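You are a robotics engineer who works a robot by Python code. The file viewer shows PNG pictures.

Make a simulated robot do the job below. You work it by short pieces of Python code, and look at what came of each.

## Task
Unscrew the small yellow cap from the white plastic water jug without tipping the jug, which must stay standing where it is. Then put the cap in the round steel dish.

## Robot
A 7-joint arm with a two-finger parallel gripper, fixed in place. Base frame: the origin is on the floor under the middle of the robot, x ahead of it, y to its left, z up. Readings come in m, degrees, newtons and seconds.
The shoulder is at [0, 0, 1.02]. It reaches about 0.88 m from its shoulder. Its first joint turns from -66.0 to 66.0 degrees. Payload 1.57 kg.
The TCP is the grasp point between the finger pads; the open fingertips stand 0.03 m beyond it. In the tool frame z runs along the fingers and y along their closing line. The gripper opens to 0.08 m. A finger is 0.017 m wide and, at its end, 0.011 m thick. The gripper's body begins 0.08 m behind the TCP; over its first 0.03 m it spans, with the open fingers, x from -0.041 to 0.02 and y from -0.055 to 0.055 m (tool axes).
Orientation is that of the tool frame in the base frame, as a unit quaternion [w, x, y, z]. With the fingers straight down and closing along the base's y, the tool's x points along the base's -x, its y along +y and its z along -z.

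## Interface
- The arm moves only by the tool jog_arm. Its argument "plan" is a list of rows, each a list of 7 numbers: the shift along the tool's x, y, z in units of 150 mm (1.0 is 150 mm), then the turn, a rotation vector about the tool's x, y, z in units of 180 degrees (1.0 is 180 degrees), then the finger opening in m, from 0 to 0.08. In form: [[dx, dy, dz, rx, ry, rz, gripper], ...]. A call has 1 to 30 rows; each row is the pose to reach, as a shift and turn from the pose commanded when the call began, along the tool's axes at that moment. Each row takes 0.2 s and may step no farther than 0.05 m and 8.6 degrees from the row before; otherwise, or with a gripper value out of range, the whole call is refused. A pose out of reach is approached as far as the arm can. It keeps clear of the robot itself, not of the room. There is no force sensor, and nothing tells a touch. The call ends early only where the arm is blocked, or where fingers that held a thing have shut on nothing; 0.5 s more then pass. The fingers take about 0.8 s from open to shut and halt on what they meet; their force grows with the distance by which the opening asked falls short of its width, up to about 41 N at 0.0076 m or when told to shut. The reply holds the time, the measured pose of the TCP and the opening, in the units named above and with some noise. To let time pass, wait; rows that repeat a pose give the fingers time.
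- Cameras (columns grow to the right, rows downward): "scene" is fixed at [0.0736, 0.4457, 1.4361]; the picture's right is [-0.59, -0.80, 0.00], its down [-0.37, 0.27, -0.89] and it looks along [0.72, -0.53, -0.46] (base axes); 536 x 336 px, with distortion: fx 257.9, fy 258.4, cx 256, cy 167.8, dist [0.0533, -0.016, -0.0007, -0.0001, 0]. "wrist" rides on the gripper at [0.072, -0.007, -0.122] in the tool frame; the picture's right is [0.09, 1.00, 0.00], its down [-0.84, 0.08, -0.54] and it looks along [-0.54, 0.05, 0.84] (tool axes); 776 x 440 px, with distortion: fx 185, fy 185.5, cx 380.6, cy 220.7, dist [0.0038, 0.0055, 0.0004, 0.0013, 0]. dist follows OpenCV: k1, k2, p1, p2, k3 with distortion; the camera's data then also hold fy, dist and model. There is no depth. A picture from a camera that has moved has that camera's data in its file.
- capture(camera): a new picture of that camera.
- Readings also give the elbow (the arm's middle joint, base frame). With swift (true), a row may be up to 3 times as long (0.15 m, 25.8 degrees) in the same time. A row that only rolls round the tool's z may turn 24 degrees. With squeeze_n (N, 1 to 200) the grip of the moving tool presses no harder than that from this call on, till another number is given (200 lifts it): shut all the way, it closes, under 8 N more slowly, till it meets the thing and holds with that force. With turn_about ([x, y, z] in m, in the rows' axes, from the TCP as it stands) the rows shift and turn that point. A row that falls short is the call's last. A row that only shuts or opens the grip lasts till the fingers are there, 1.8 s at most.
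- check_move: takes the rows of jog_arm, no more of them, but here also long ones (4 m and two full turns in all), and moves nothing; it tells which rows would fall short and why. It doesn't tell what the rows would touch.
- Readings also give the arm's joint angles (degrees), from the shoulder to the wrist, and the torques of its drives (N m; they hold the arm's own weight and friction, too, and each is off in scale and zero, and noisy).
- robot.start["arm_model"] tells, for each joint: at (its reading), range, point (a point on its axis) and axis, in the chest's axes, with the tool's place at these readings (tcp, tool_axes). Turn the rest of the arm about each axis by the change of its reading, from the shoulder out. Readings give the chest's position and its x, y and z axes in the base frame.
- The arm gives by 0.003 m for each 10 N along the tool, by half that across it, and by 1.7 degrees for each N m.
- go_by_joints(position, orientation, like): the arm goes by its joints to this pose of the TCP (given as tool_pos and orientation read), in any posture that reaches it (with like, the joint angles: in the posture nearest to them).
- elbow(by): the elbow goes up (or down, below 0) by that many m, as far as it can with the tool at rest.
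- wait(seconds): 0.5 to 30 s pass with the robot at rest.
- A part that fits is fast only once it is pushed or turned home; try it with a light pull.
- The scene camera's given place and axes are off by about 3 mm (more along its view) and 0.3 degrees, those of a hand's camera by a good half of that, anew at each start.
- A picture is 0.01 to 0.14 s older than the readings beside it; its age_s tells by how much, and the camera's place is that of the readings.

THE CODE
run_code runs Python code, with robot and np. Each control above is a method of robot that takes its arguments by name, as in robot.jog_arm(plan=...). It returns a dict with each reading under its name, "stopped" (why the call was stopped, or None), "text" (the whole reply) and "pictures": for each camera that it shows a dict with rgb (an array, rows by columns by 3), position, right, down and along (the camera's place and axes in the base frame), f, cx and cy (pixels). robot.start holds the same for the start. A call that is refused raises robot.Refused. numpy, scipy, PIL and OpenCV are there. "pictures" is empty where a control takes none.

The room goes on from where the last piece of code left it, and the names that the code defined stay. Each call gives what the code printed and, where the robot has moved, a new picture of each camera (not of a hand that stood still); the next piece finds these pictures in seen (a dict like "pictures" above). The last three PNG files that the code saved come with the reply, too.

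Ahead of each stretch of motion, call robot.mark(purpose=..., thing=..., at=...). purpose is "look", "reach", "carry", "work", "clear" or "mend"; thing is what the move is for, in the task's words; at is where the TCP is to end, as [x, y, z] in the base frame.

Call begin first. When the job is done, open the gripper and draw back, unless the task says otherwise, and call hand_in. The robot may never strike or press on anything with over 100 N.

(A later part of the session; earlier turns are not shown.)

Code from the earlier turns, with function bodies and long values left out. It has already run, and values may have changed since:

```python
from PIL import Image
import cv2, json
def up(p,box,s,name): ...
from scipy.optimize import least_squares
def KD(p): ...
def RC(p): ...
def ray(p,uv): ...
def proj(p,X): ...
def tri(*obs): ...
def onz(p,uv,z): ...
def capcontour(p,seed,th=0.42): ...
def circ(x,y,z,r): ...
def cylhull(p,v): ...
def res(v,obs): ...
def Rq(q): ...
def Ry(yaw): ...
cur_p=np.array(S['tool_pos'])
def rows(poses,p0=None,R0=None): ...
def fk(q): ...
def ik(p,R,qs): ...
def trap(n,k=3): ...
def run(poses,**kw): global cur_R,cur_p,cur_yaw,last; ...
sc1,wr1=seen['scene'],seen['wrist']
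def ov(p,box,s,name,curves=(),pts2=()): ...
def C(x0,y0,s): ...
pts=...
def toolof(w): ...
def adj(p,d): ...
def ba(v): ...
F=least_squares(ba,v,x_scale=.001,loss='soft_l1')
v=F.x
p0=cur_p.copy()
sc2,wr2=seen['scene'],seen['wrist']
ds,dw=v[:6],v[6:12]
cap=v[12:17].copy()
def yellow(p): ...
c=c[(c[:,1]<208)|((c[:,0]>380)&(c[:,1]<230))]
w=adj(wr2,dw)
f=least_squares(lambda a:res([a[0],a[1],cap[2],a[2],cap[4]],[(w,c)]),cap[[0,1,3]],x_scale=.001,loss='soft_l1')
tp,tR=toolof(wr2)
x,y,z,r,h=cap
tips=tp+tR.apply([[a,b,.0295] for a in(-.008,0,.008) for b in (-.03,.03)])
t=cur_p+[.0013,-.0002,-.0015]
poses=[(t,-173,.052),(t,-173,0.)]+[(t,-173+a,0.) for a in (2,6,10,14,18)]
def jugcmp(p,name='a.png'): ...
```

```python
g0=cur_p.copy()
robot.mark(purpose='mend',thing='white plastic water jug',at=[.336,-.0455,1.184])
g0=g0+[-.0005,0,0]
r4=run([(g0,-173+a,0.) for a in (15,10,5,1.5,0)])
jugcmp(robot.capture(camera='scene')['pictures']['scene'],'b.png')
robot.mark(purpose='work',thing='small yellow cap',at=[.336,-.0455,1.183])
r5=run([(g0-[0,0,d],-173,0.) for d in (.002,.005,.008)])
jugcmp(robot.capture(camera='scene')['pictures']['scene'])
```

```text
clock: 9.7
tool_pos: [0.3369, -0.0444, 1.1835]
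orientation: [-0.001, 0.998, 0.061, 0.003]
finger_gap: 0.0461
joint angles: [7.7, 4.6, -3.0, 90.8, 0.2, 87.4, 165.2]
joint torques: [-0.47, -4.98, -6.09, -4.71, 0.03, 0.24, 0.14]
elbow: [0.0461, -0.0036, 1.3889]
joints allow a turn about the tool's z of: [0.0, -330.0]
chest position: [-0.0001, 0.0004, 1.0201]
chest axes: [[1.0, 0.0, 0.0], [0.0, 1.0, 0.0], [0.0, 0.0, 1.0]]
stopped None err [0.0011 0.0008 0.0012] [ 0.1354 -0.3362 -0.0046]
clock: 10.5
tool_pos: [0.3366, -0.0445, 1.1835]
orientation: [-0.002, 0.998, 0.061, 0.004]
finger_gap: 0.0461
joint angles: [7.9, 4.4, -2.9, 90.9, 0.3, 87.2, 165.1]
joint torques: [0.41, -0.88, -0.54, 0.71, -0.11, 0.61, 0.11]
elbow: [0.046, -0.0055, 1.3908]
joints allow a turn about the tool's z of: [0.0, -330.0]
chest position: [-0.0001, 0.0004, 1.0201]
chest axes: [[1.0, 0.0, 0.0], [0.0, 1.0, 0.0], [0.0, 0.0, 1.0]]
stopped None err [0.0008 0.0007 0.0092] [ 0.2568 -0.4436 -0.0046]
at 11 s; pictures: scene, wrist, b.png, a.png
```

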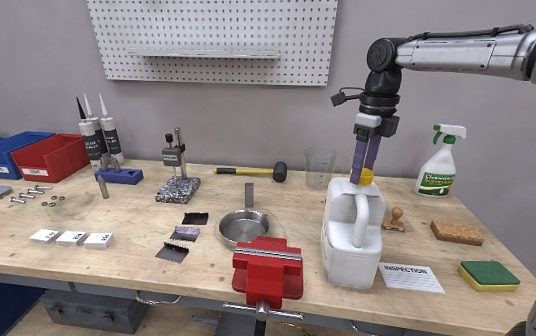

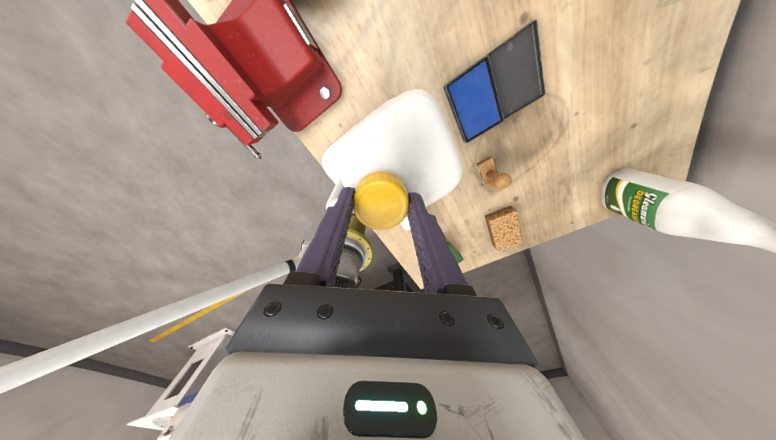

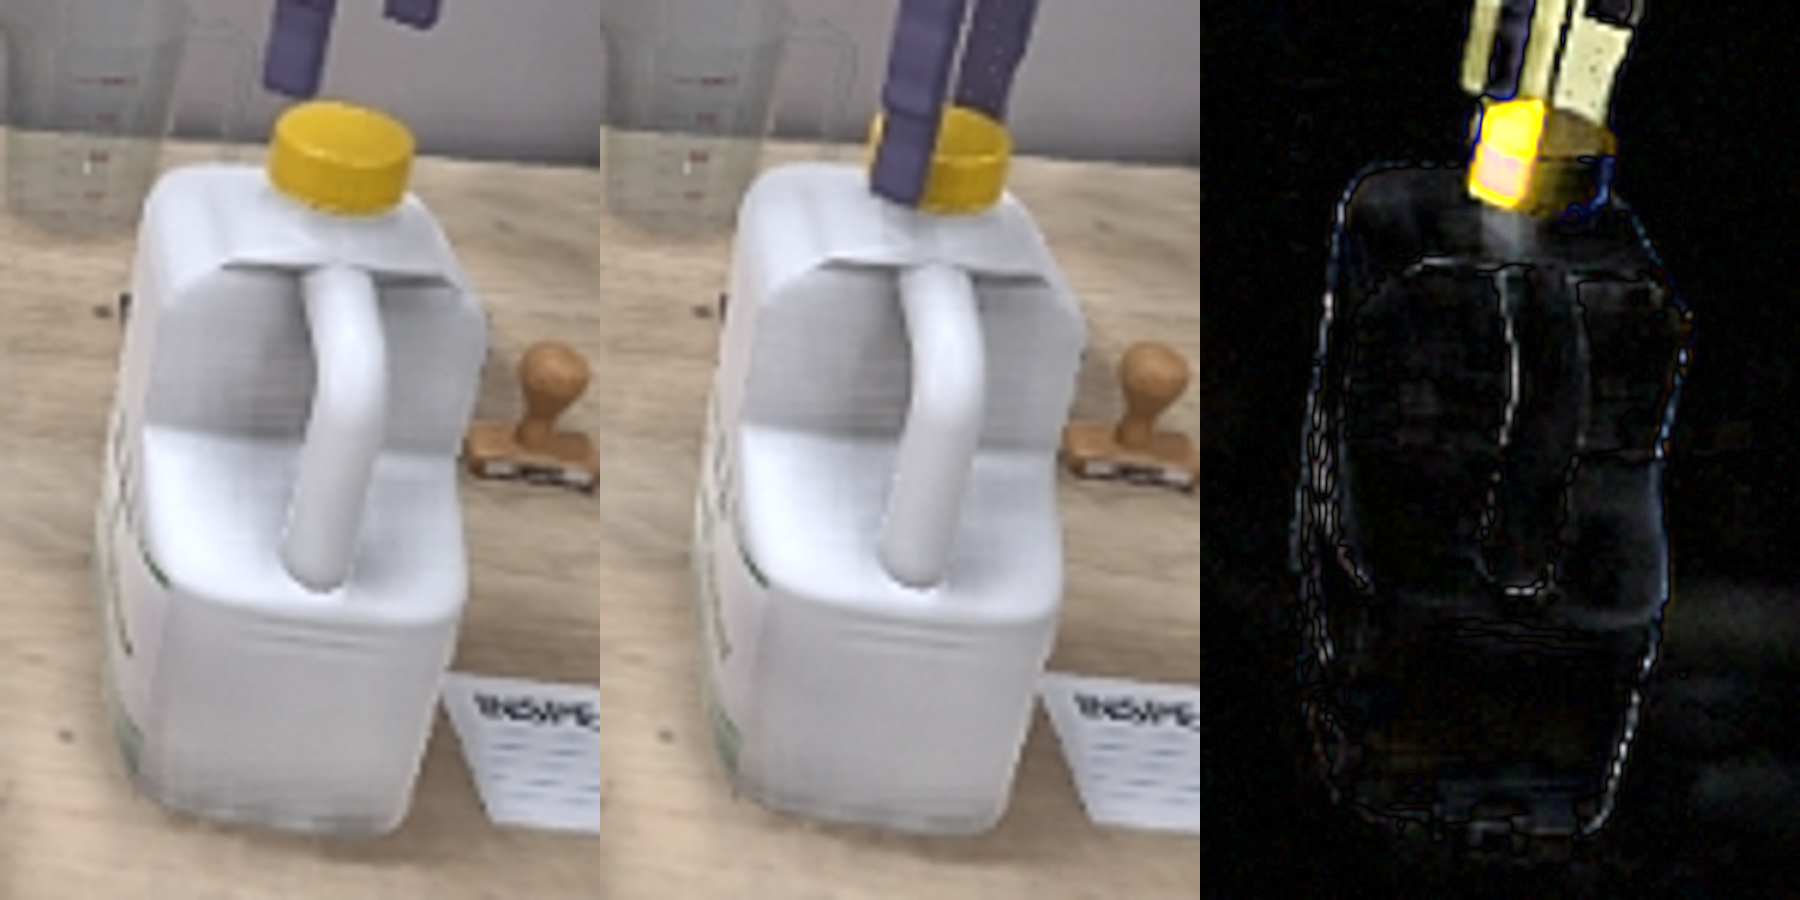

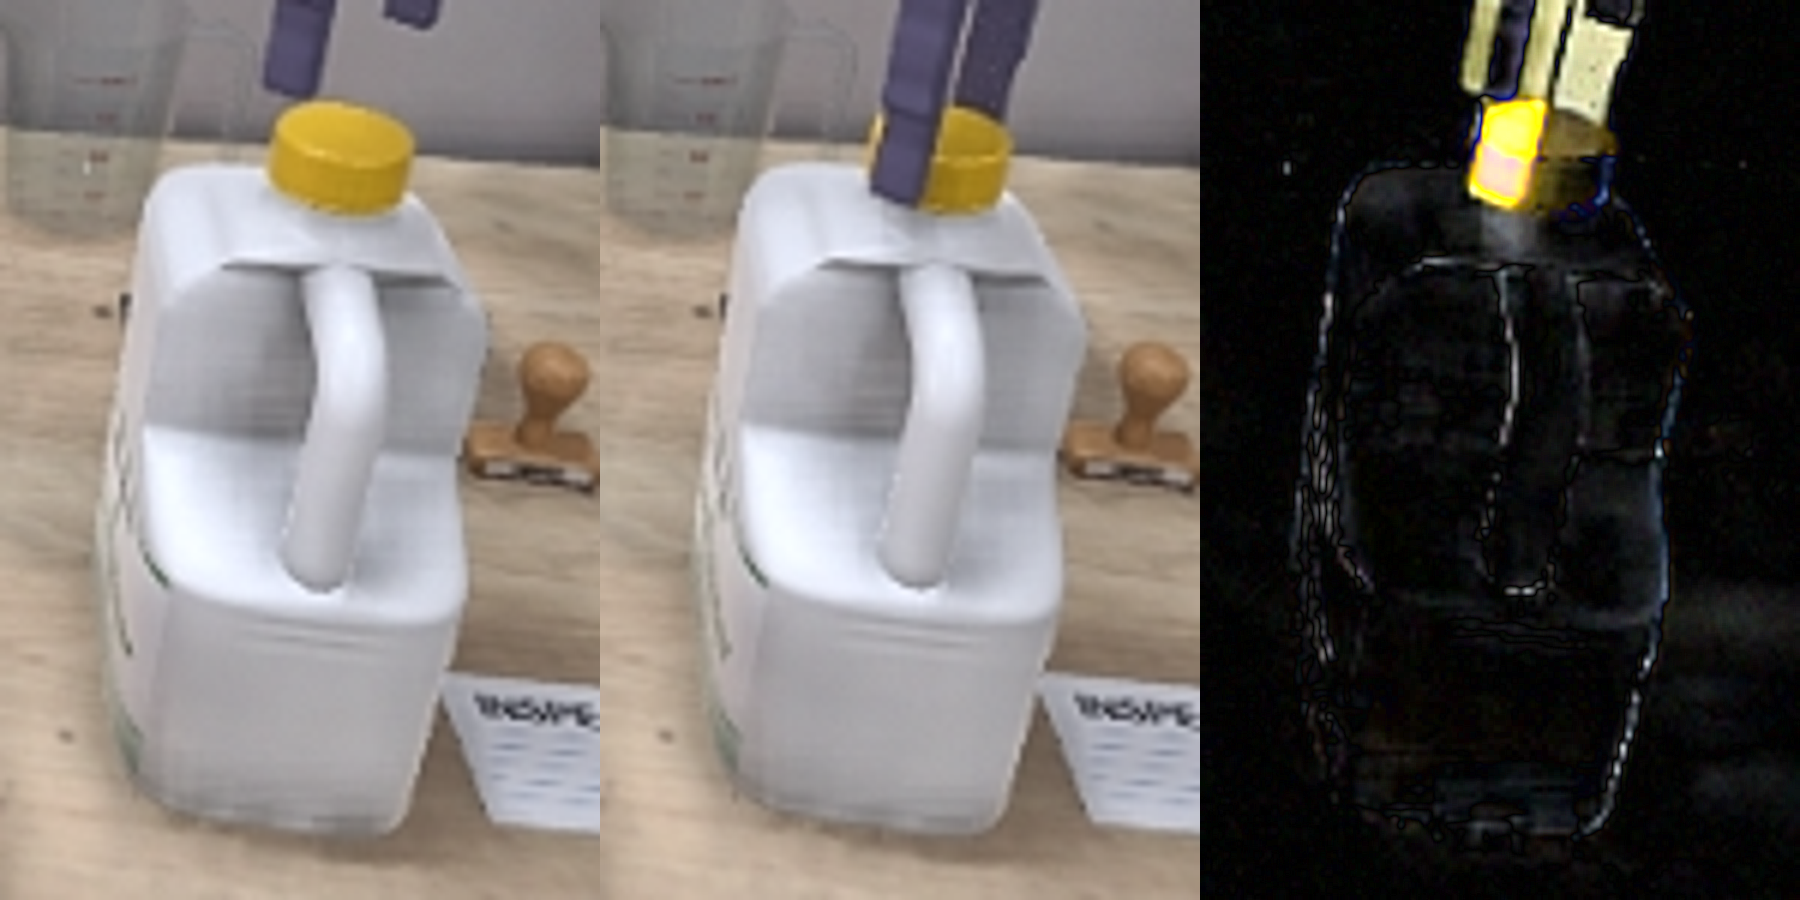

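```python
r6=run([(g0-[0,0,.010],-173+a,0.) for a in (1,4,8,12,14)])
jugcmp(robot.capture(camera='scene')['pictures']['scene'])
```

```text
clock: 11.8
tool_pos: [0.3367, -0.0448, 1.1839]
orientation: [-0.002, 0.985, 0.173, 0.005]
finger_gap: 0.0461
joint angles: [8.0, 4.0, -2.7, 91.1, 0.4, 87.1, 152.1]
joint torques: [-0.34, 0.87, 0.67, 1.25, -0.33, -0.38, -0.46]
elbow: [0.0471, -0.0047, 1.3894]
joints allow a turn about the tool's z of: [20.0, -320.0]
chest position: [-0.0003, 0.0004, 1.0201]
chest axes: [[1.0, 0.0, 0.0002], [0.0, 1.0, -0.0001], [-0.0002, 0.0001, 1.0]]
stopped None err [0.0009 0.0004 0.0116] [ 0.3297 -0.5216 -1.077 ]
at 12 s; pictures: scene, wrist, a.png
```

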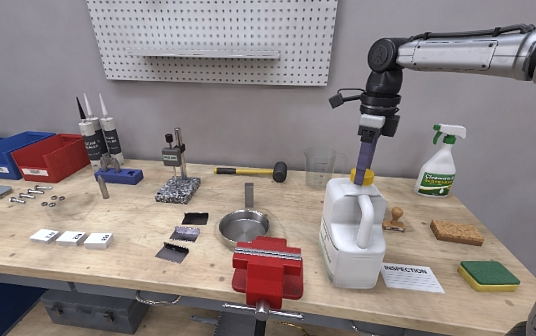

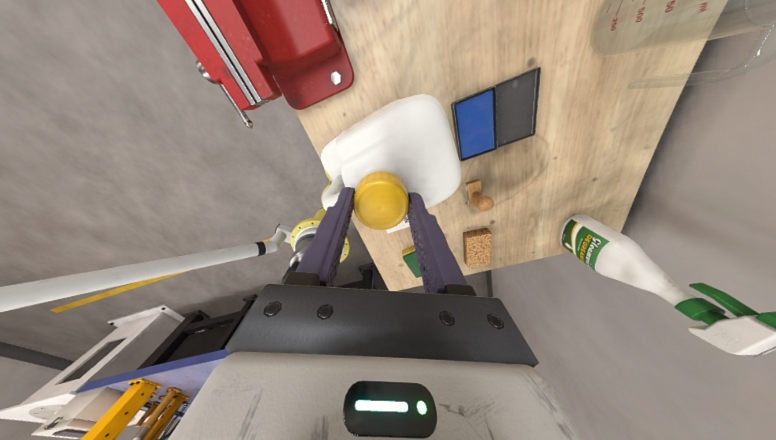

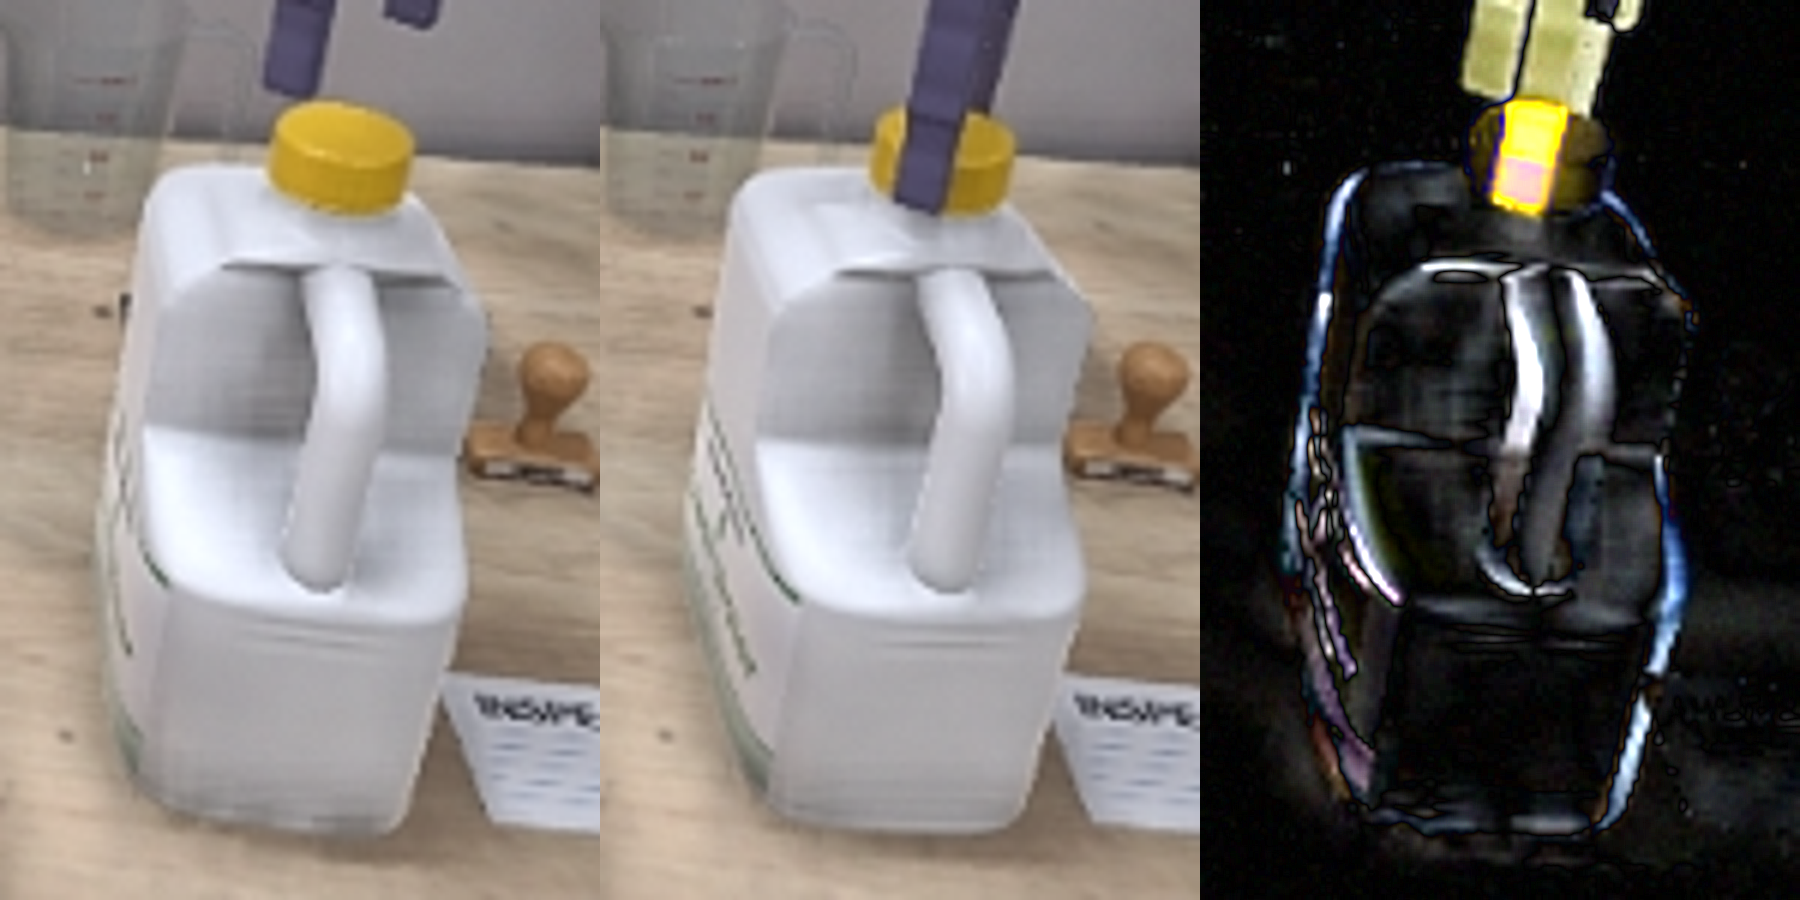

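```python
wr6=seen['wrist']
r7=run([(g0-[0,0,.013],-159,0.),(g0-[0,0,.016],-159,0.)]+[(g0-[0,0,.016],-159+a,0.) for a in (1,4,7,10,12)])
jugcmp(robot.capture(camera='scene')['pictures']['scene'])
wr7=robot.capture(camera='wrist')['pictures']['wrist']
def wcmp(ps,name='b.png',box=(310,80,470,250),s=5):
    Image.fromarray(np.hstack([np.array(Image.fromarray(q['rgb']).crop(box).resize(((box[2]-box[0])*s,(box[3]-box[1])*s),Image.BICUBIC)) for q in ps])).save(name)
wcmp([wr6,wr7])
```

```text
clock: 13.4
tool_pos: [0.3366, -0.0447, 1.184]
orientation: [-0.001, 0.961, 0.275, 0.008]
finger_gap: 0.0461
joint angles: [8.0, 3.7, -2.5, 91.2, 0.4, 86.8, 140.0]
joint torques: [-0.22, 6.29, 5.32, 4.6, 0.1, -0.28, -0.29]
elbow: [0.0443, -0.0054, 1.3893]
joints allow a turn about the tool's z of: [30.0, -310.0]
chest position: [-0.0004, 0.0004, 1.0201]
chest axes: [[1.0, 0.0, 0.0003], [0.0, 1.0, 0.0], [-0.0003, 0.0, 1.0]]
stopped None err [0.0008 0.0005 0.0177] [ 0.3704 -0.8468 -1.0619]
at 13 s; pictures: scene, wrist, a.png, b.png
```

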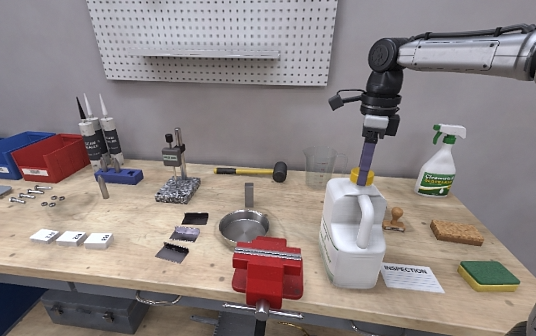

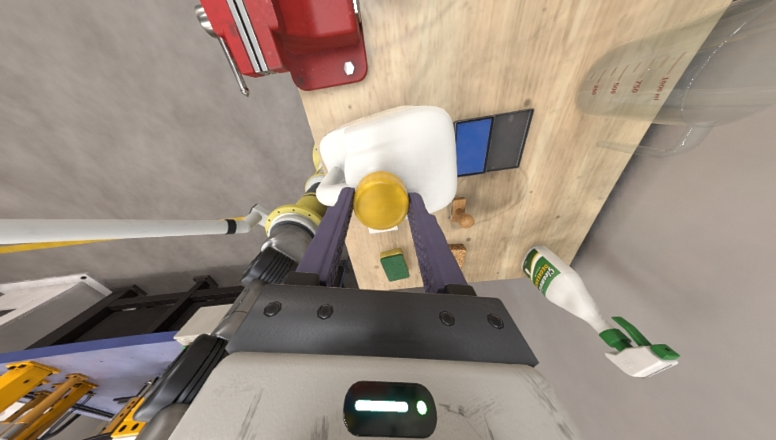

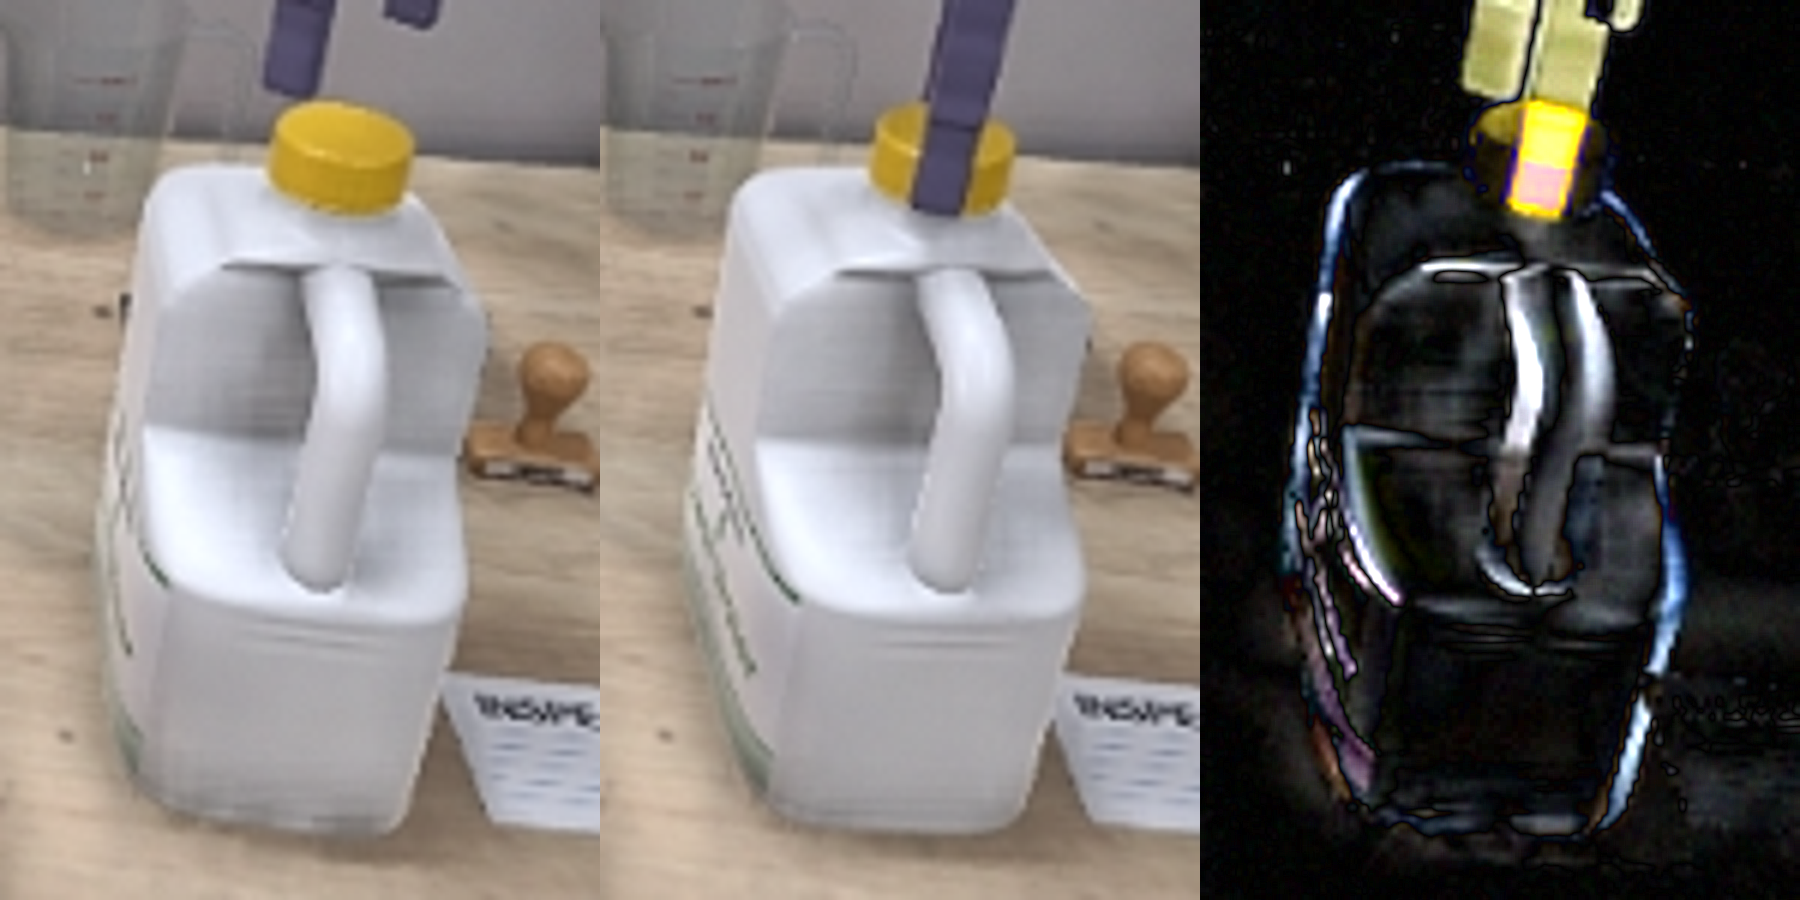

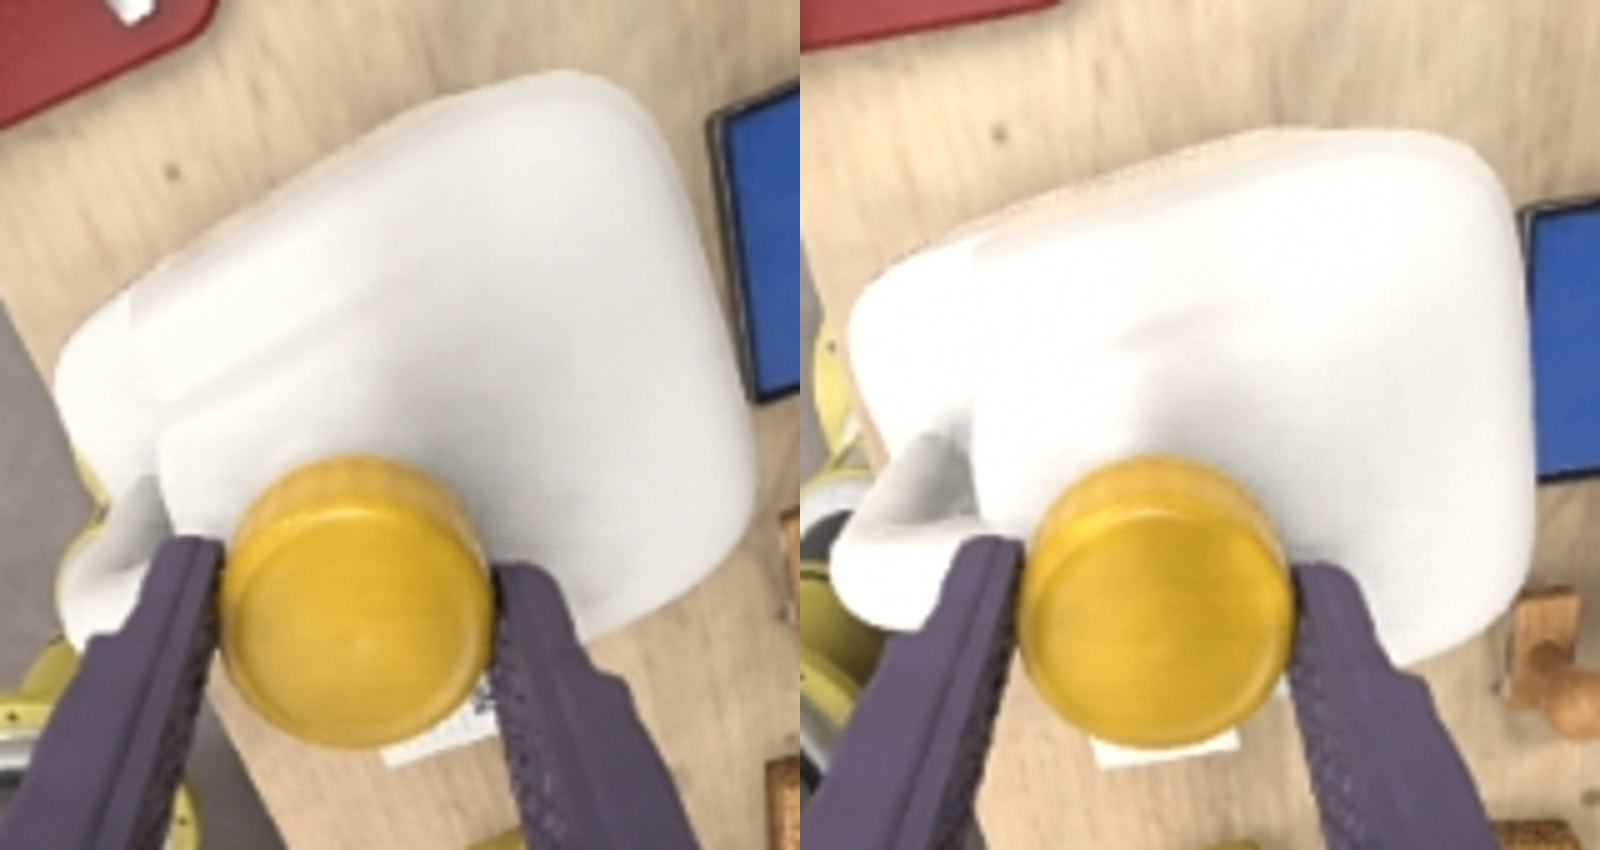

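```python
r8=run([(g0-[0,0,.016-.008*s],-147+90*s,0.) for s in trap(13)])
jugcmp(robot.capture(camera='scene')['pictures']['scene'])
wr8=robot.capture(camera='wrist')['pictures']['wrist'];wcmp([wr7,wr8])
```

```text
clock: 16.2
tool_pos: [0.3355, -0.0456, 1.1856]
orientation: [-0.001, 0.482, 0.876, 0.004]
finger_gap: 0.0461
joint angles: [8.0, 3.6, -1.4, 89.9, 0.4, 87.8, 49.6]
joint torques: [-0.09, 1.31, -0.14, -0.13, -0.4, -0.73, -0.05]
elbow: [0.0465, -0.004, 1.3871]
joints allow a turn about the tool's z of: [120.0, -220.0]
chest position: [-0.0003, 0.0005, 1.0201]
chest axes: [[1.0, 0.0, 0.0002], [0.0, 1.0, -0.0001], [-0.0002, 0.0001, 1.0]]
stopped None err [-0.0003 -0.0004  0.0113] [ 0.4576 -0.118  -0.6417]
at 16 s; pictures: scene, wrist, a.png, b.png
```

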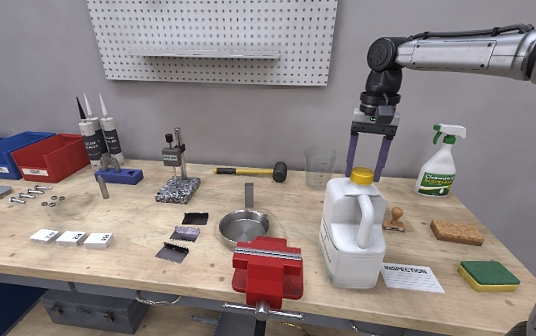

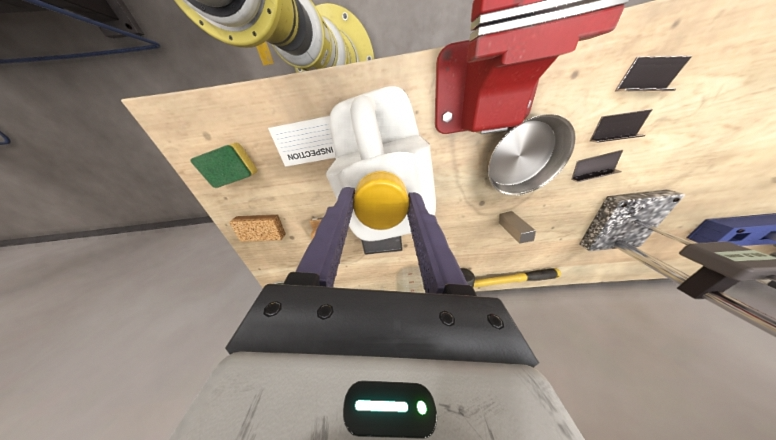

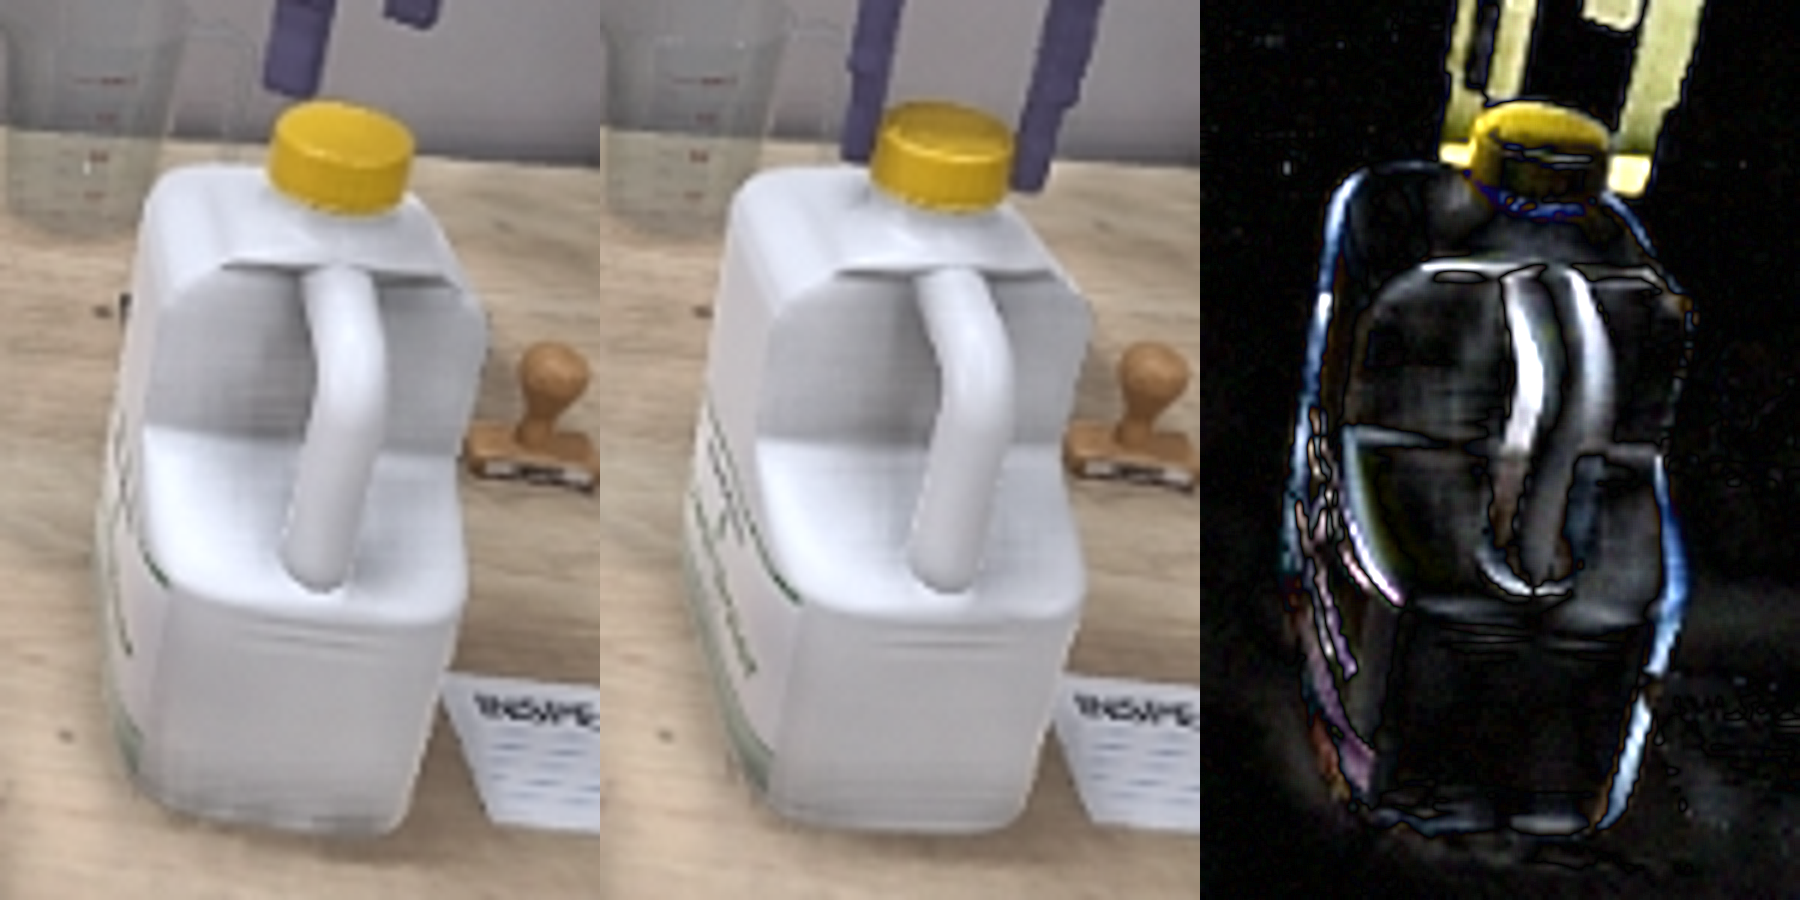

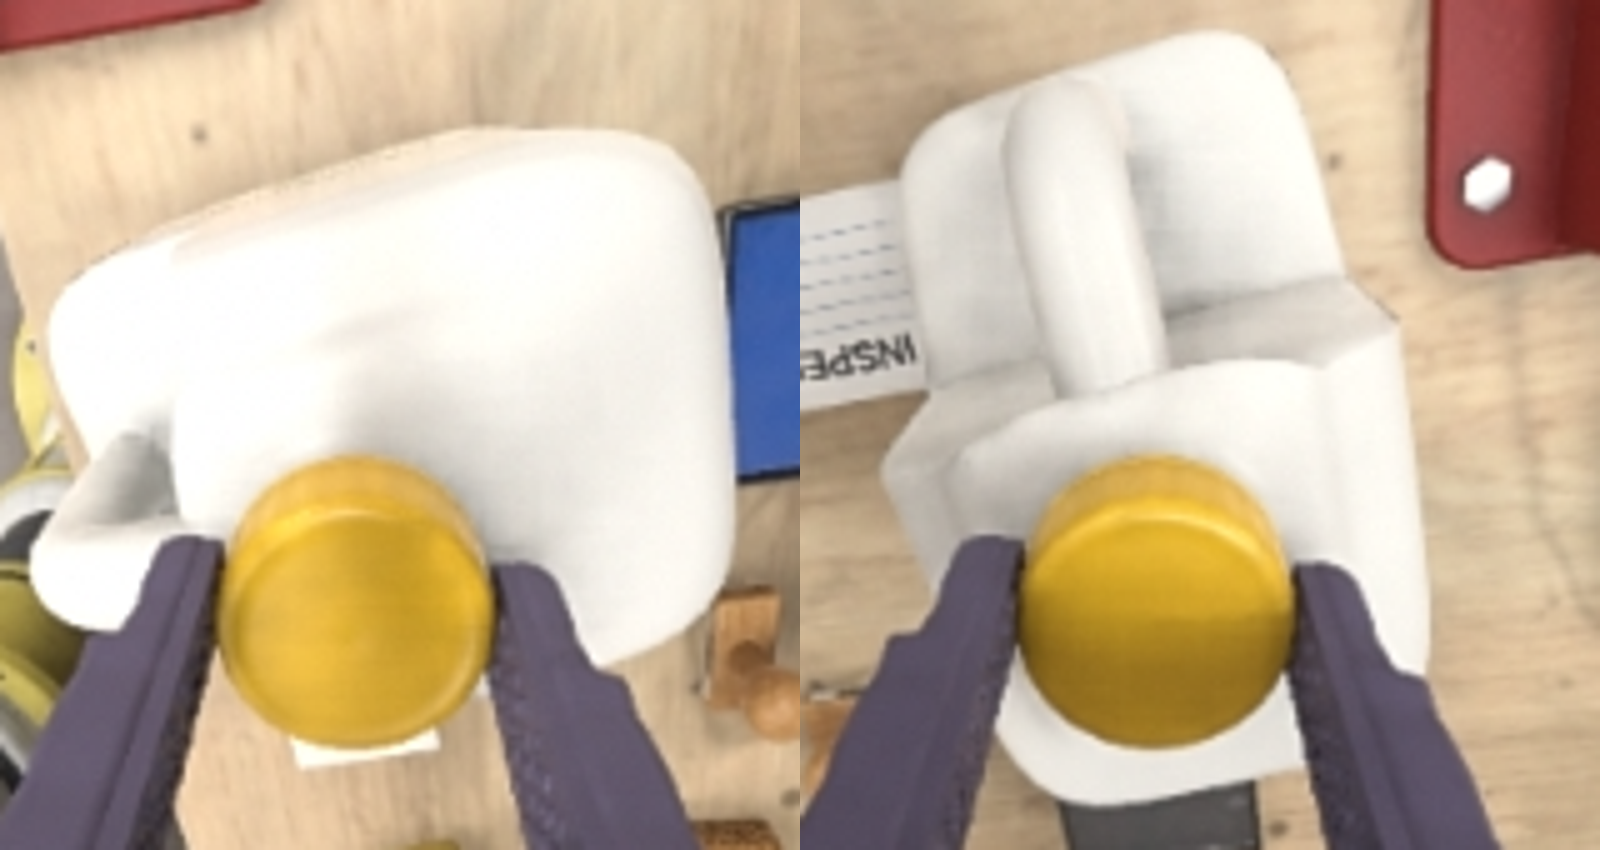

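```python
robot.mark(purpose='work',thing='small yellow cap',at=[.336,-.0455,1.188])
r9=run([(g0+[0,0,-.008+.0095*s],-57+216*s,0.) for s in trap(28)])
jugcmp(robot.capture(camera='scene')['pictures']['scene'])
wr9=robot.capture(camera='wrist')['pictures']['wrist'];wcmp([wr8,wr9])
```

```text
clock: 22.0
tool_pos: [0.3357, -0.0457, 1.1867]
orientation: [-0.002, 0.983, -0.186, 0.0]
finger_gap: 0.0461
joint angles: [7.8, 2.5, 1.1, 88.0, 0.2, 88.5, -166.4]
joint torques: [-0.07, -3.91, -4.45, -3.4, -0.01, 0.05, -0.01]
elbow: [0.0474, -0.008, 1.3867]
joints allow a turn about the tool's z of: [330.0, 0.0]
chest position: [-0.0001, 0.0004, 1.0201]
chest axes: [[1.0, 0.0, 0.0], [0.0, 1.0, 0.0], [0.0, 0.0, 1.0]]
stopped None err [-0.0001 -0.0005  0.0029] [ 0.2252 -0.0417 -0.4293]
at 22 s; pictures: scene, wrist, a.png, b.png
```

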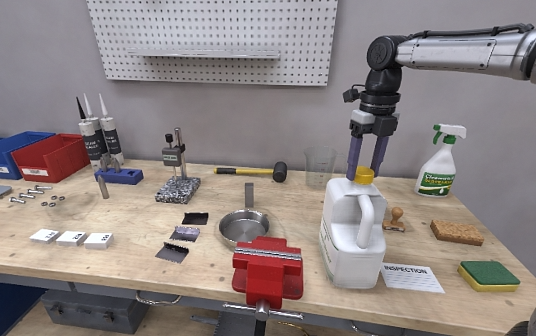

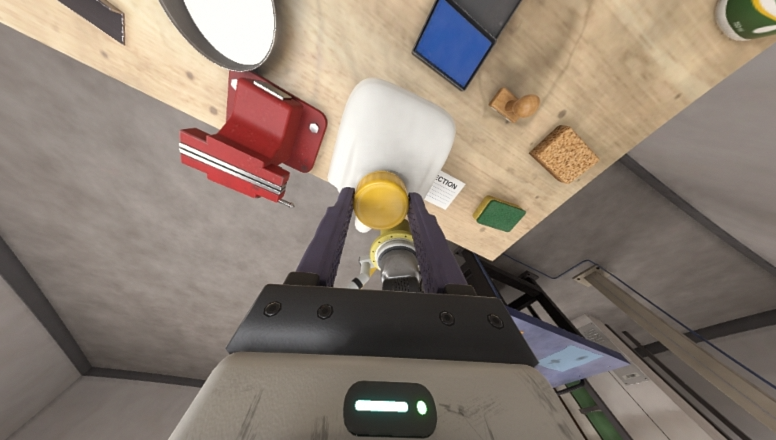

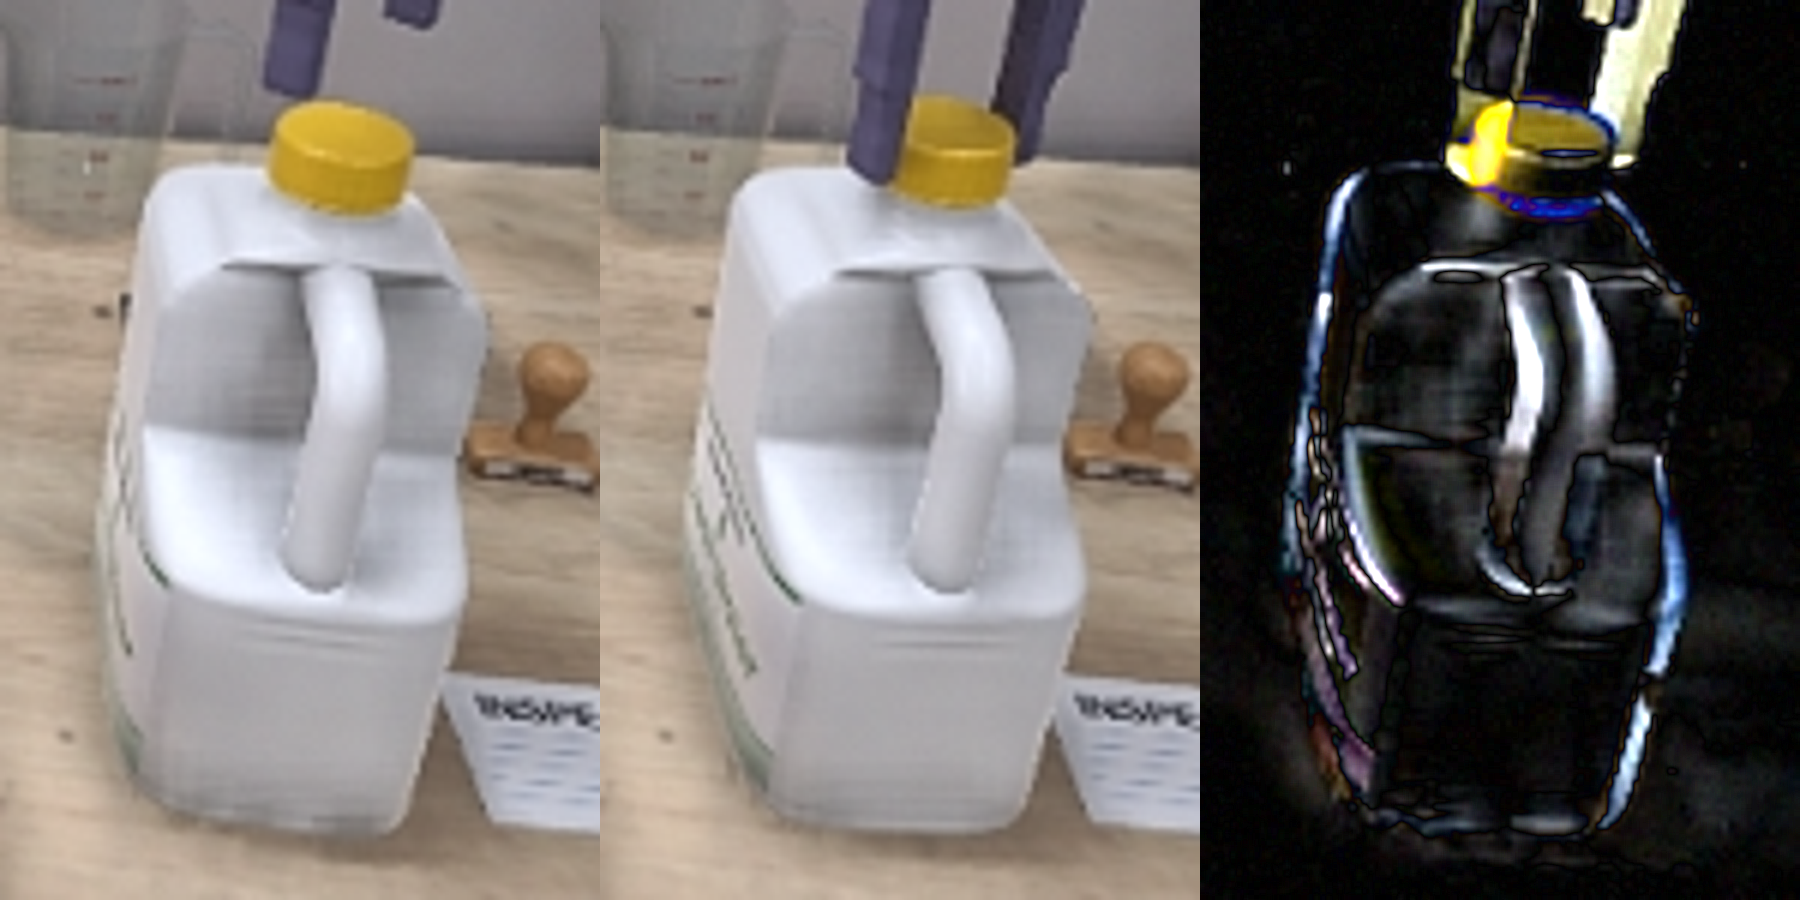

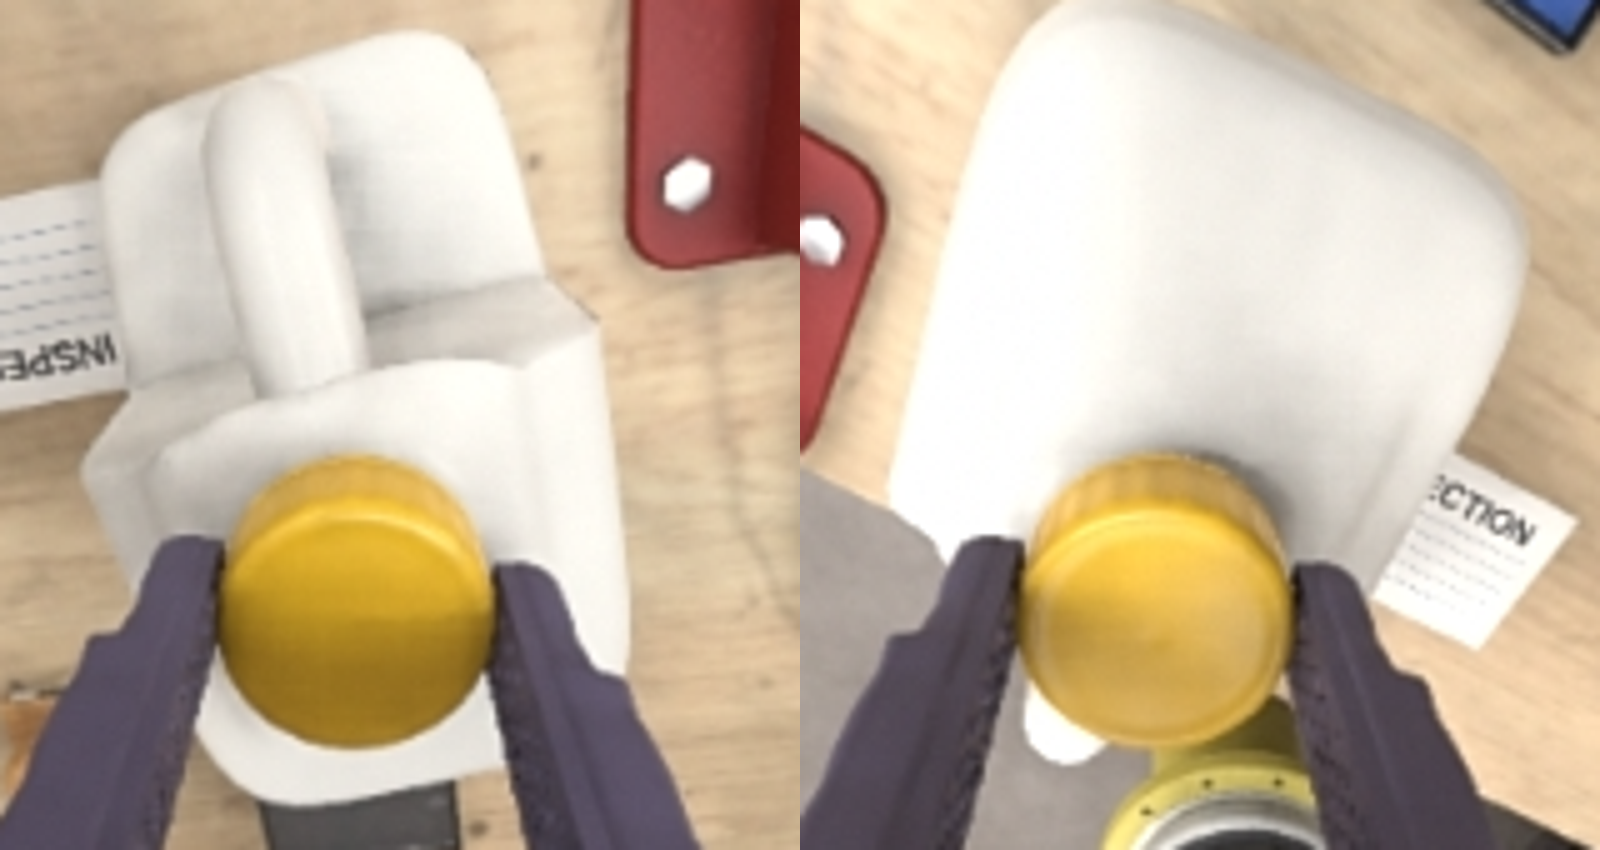

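```python
sc9=seen['scene']
r10=run([(g0+[0,0,d],159,0.) for d in (.004,.007)])
sc10=robot.capture(camera='scene')['pictures']['scene'];wr10=robot.capture(camera='wrist')['pictures']['wrist']
def shift(a,b,box):
    g=[cv2.cvtColor(q['rgb'],cv2.COLOR_RGB2GRAY).astype(np.float32) for q in (a,b)]
    M=np.array([[1,0,box[0]],[0,1,box[1]]],np.float32)
    cc,M=cv2.findTransformECC(g[0][box[1]:box[3],box[0]:box[2]].copy(),g[1],M,cv2.MOTION_TRANSLATION,(3,100,1e-5),None,1)
    return M[:,2]-box[:2],cc
print('jug',shift(sc9,sc10,(328,192,382,256)),'cap',shift(sc9,sc10,(357,166,375,182)),'vise',shift(sc9,sc10,(230,240,305,300)))
print(wr9['position'],wr10['position'])
wcmp([wr9,wr10]);wcmp([sc9,sc10],'a.png',(310,150,400,300),7)
```

```text
clock: 22.8
tool_pos: [0.3362, -0.0452, 1.1916]
orientation: [-0.001, 0.983, -0.184, -0.001]
finger_gap: 0.0461
joint angles: [7.7, 2.8, 0.8, 87.2, 0.2, 89.3, -166.5]
joint torques: [0.25, -5.36, -6.1, -4.52, 0.14, -0.18, -0.02]
elbow: [0.0501, -0.0091, 1.3847]
joints allow a turn about the tool's z of: [330.0, 0.0]
chest position: [-0.0001, 0.0004, 1.0201]
chest axes: [[1.0, 0.0, 0.0], [0.0, 1.0, 0.0], [0.0, 0.0, 1.0]]
stopped None err [0.0004 0.     0.0023] [ 0.1335  0.0918 -0.2041]
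jug (array([-0.0203,  0.0181]), 0.9989941090446935) cap (array([-0.0339, -1.6571]), 0.9632276289133328) vise (array([-0.029 ,  0.0149]), 0.9986982470825357)
[ 0.4043 -0.0656  1.3082] [ 0.405  -0.0659  1.313 ]
at 23 s; pictures: scene, wrist, b.png, a.png
```

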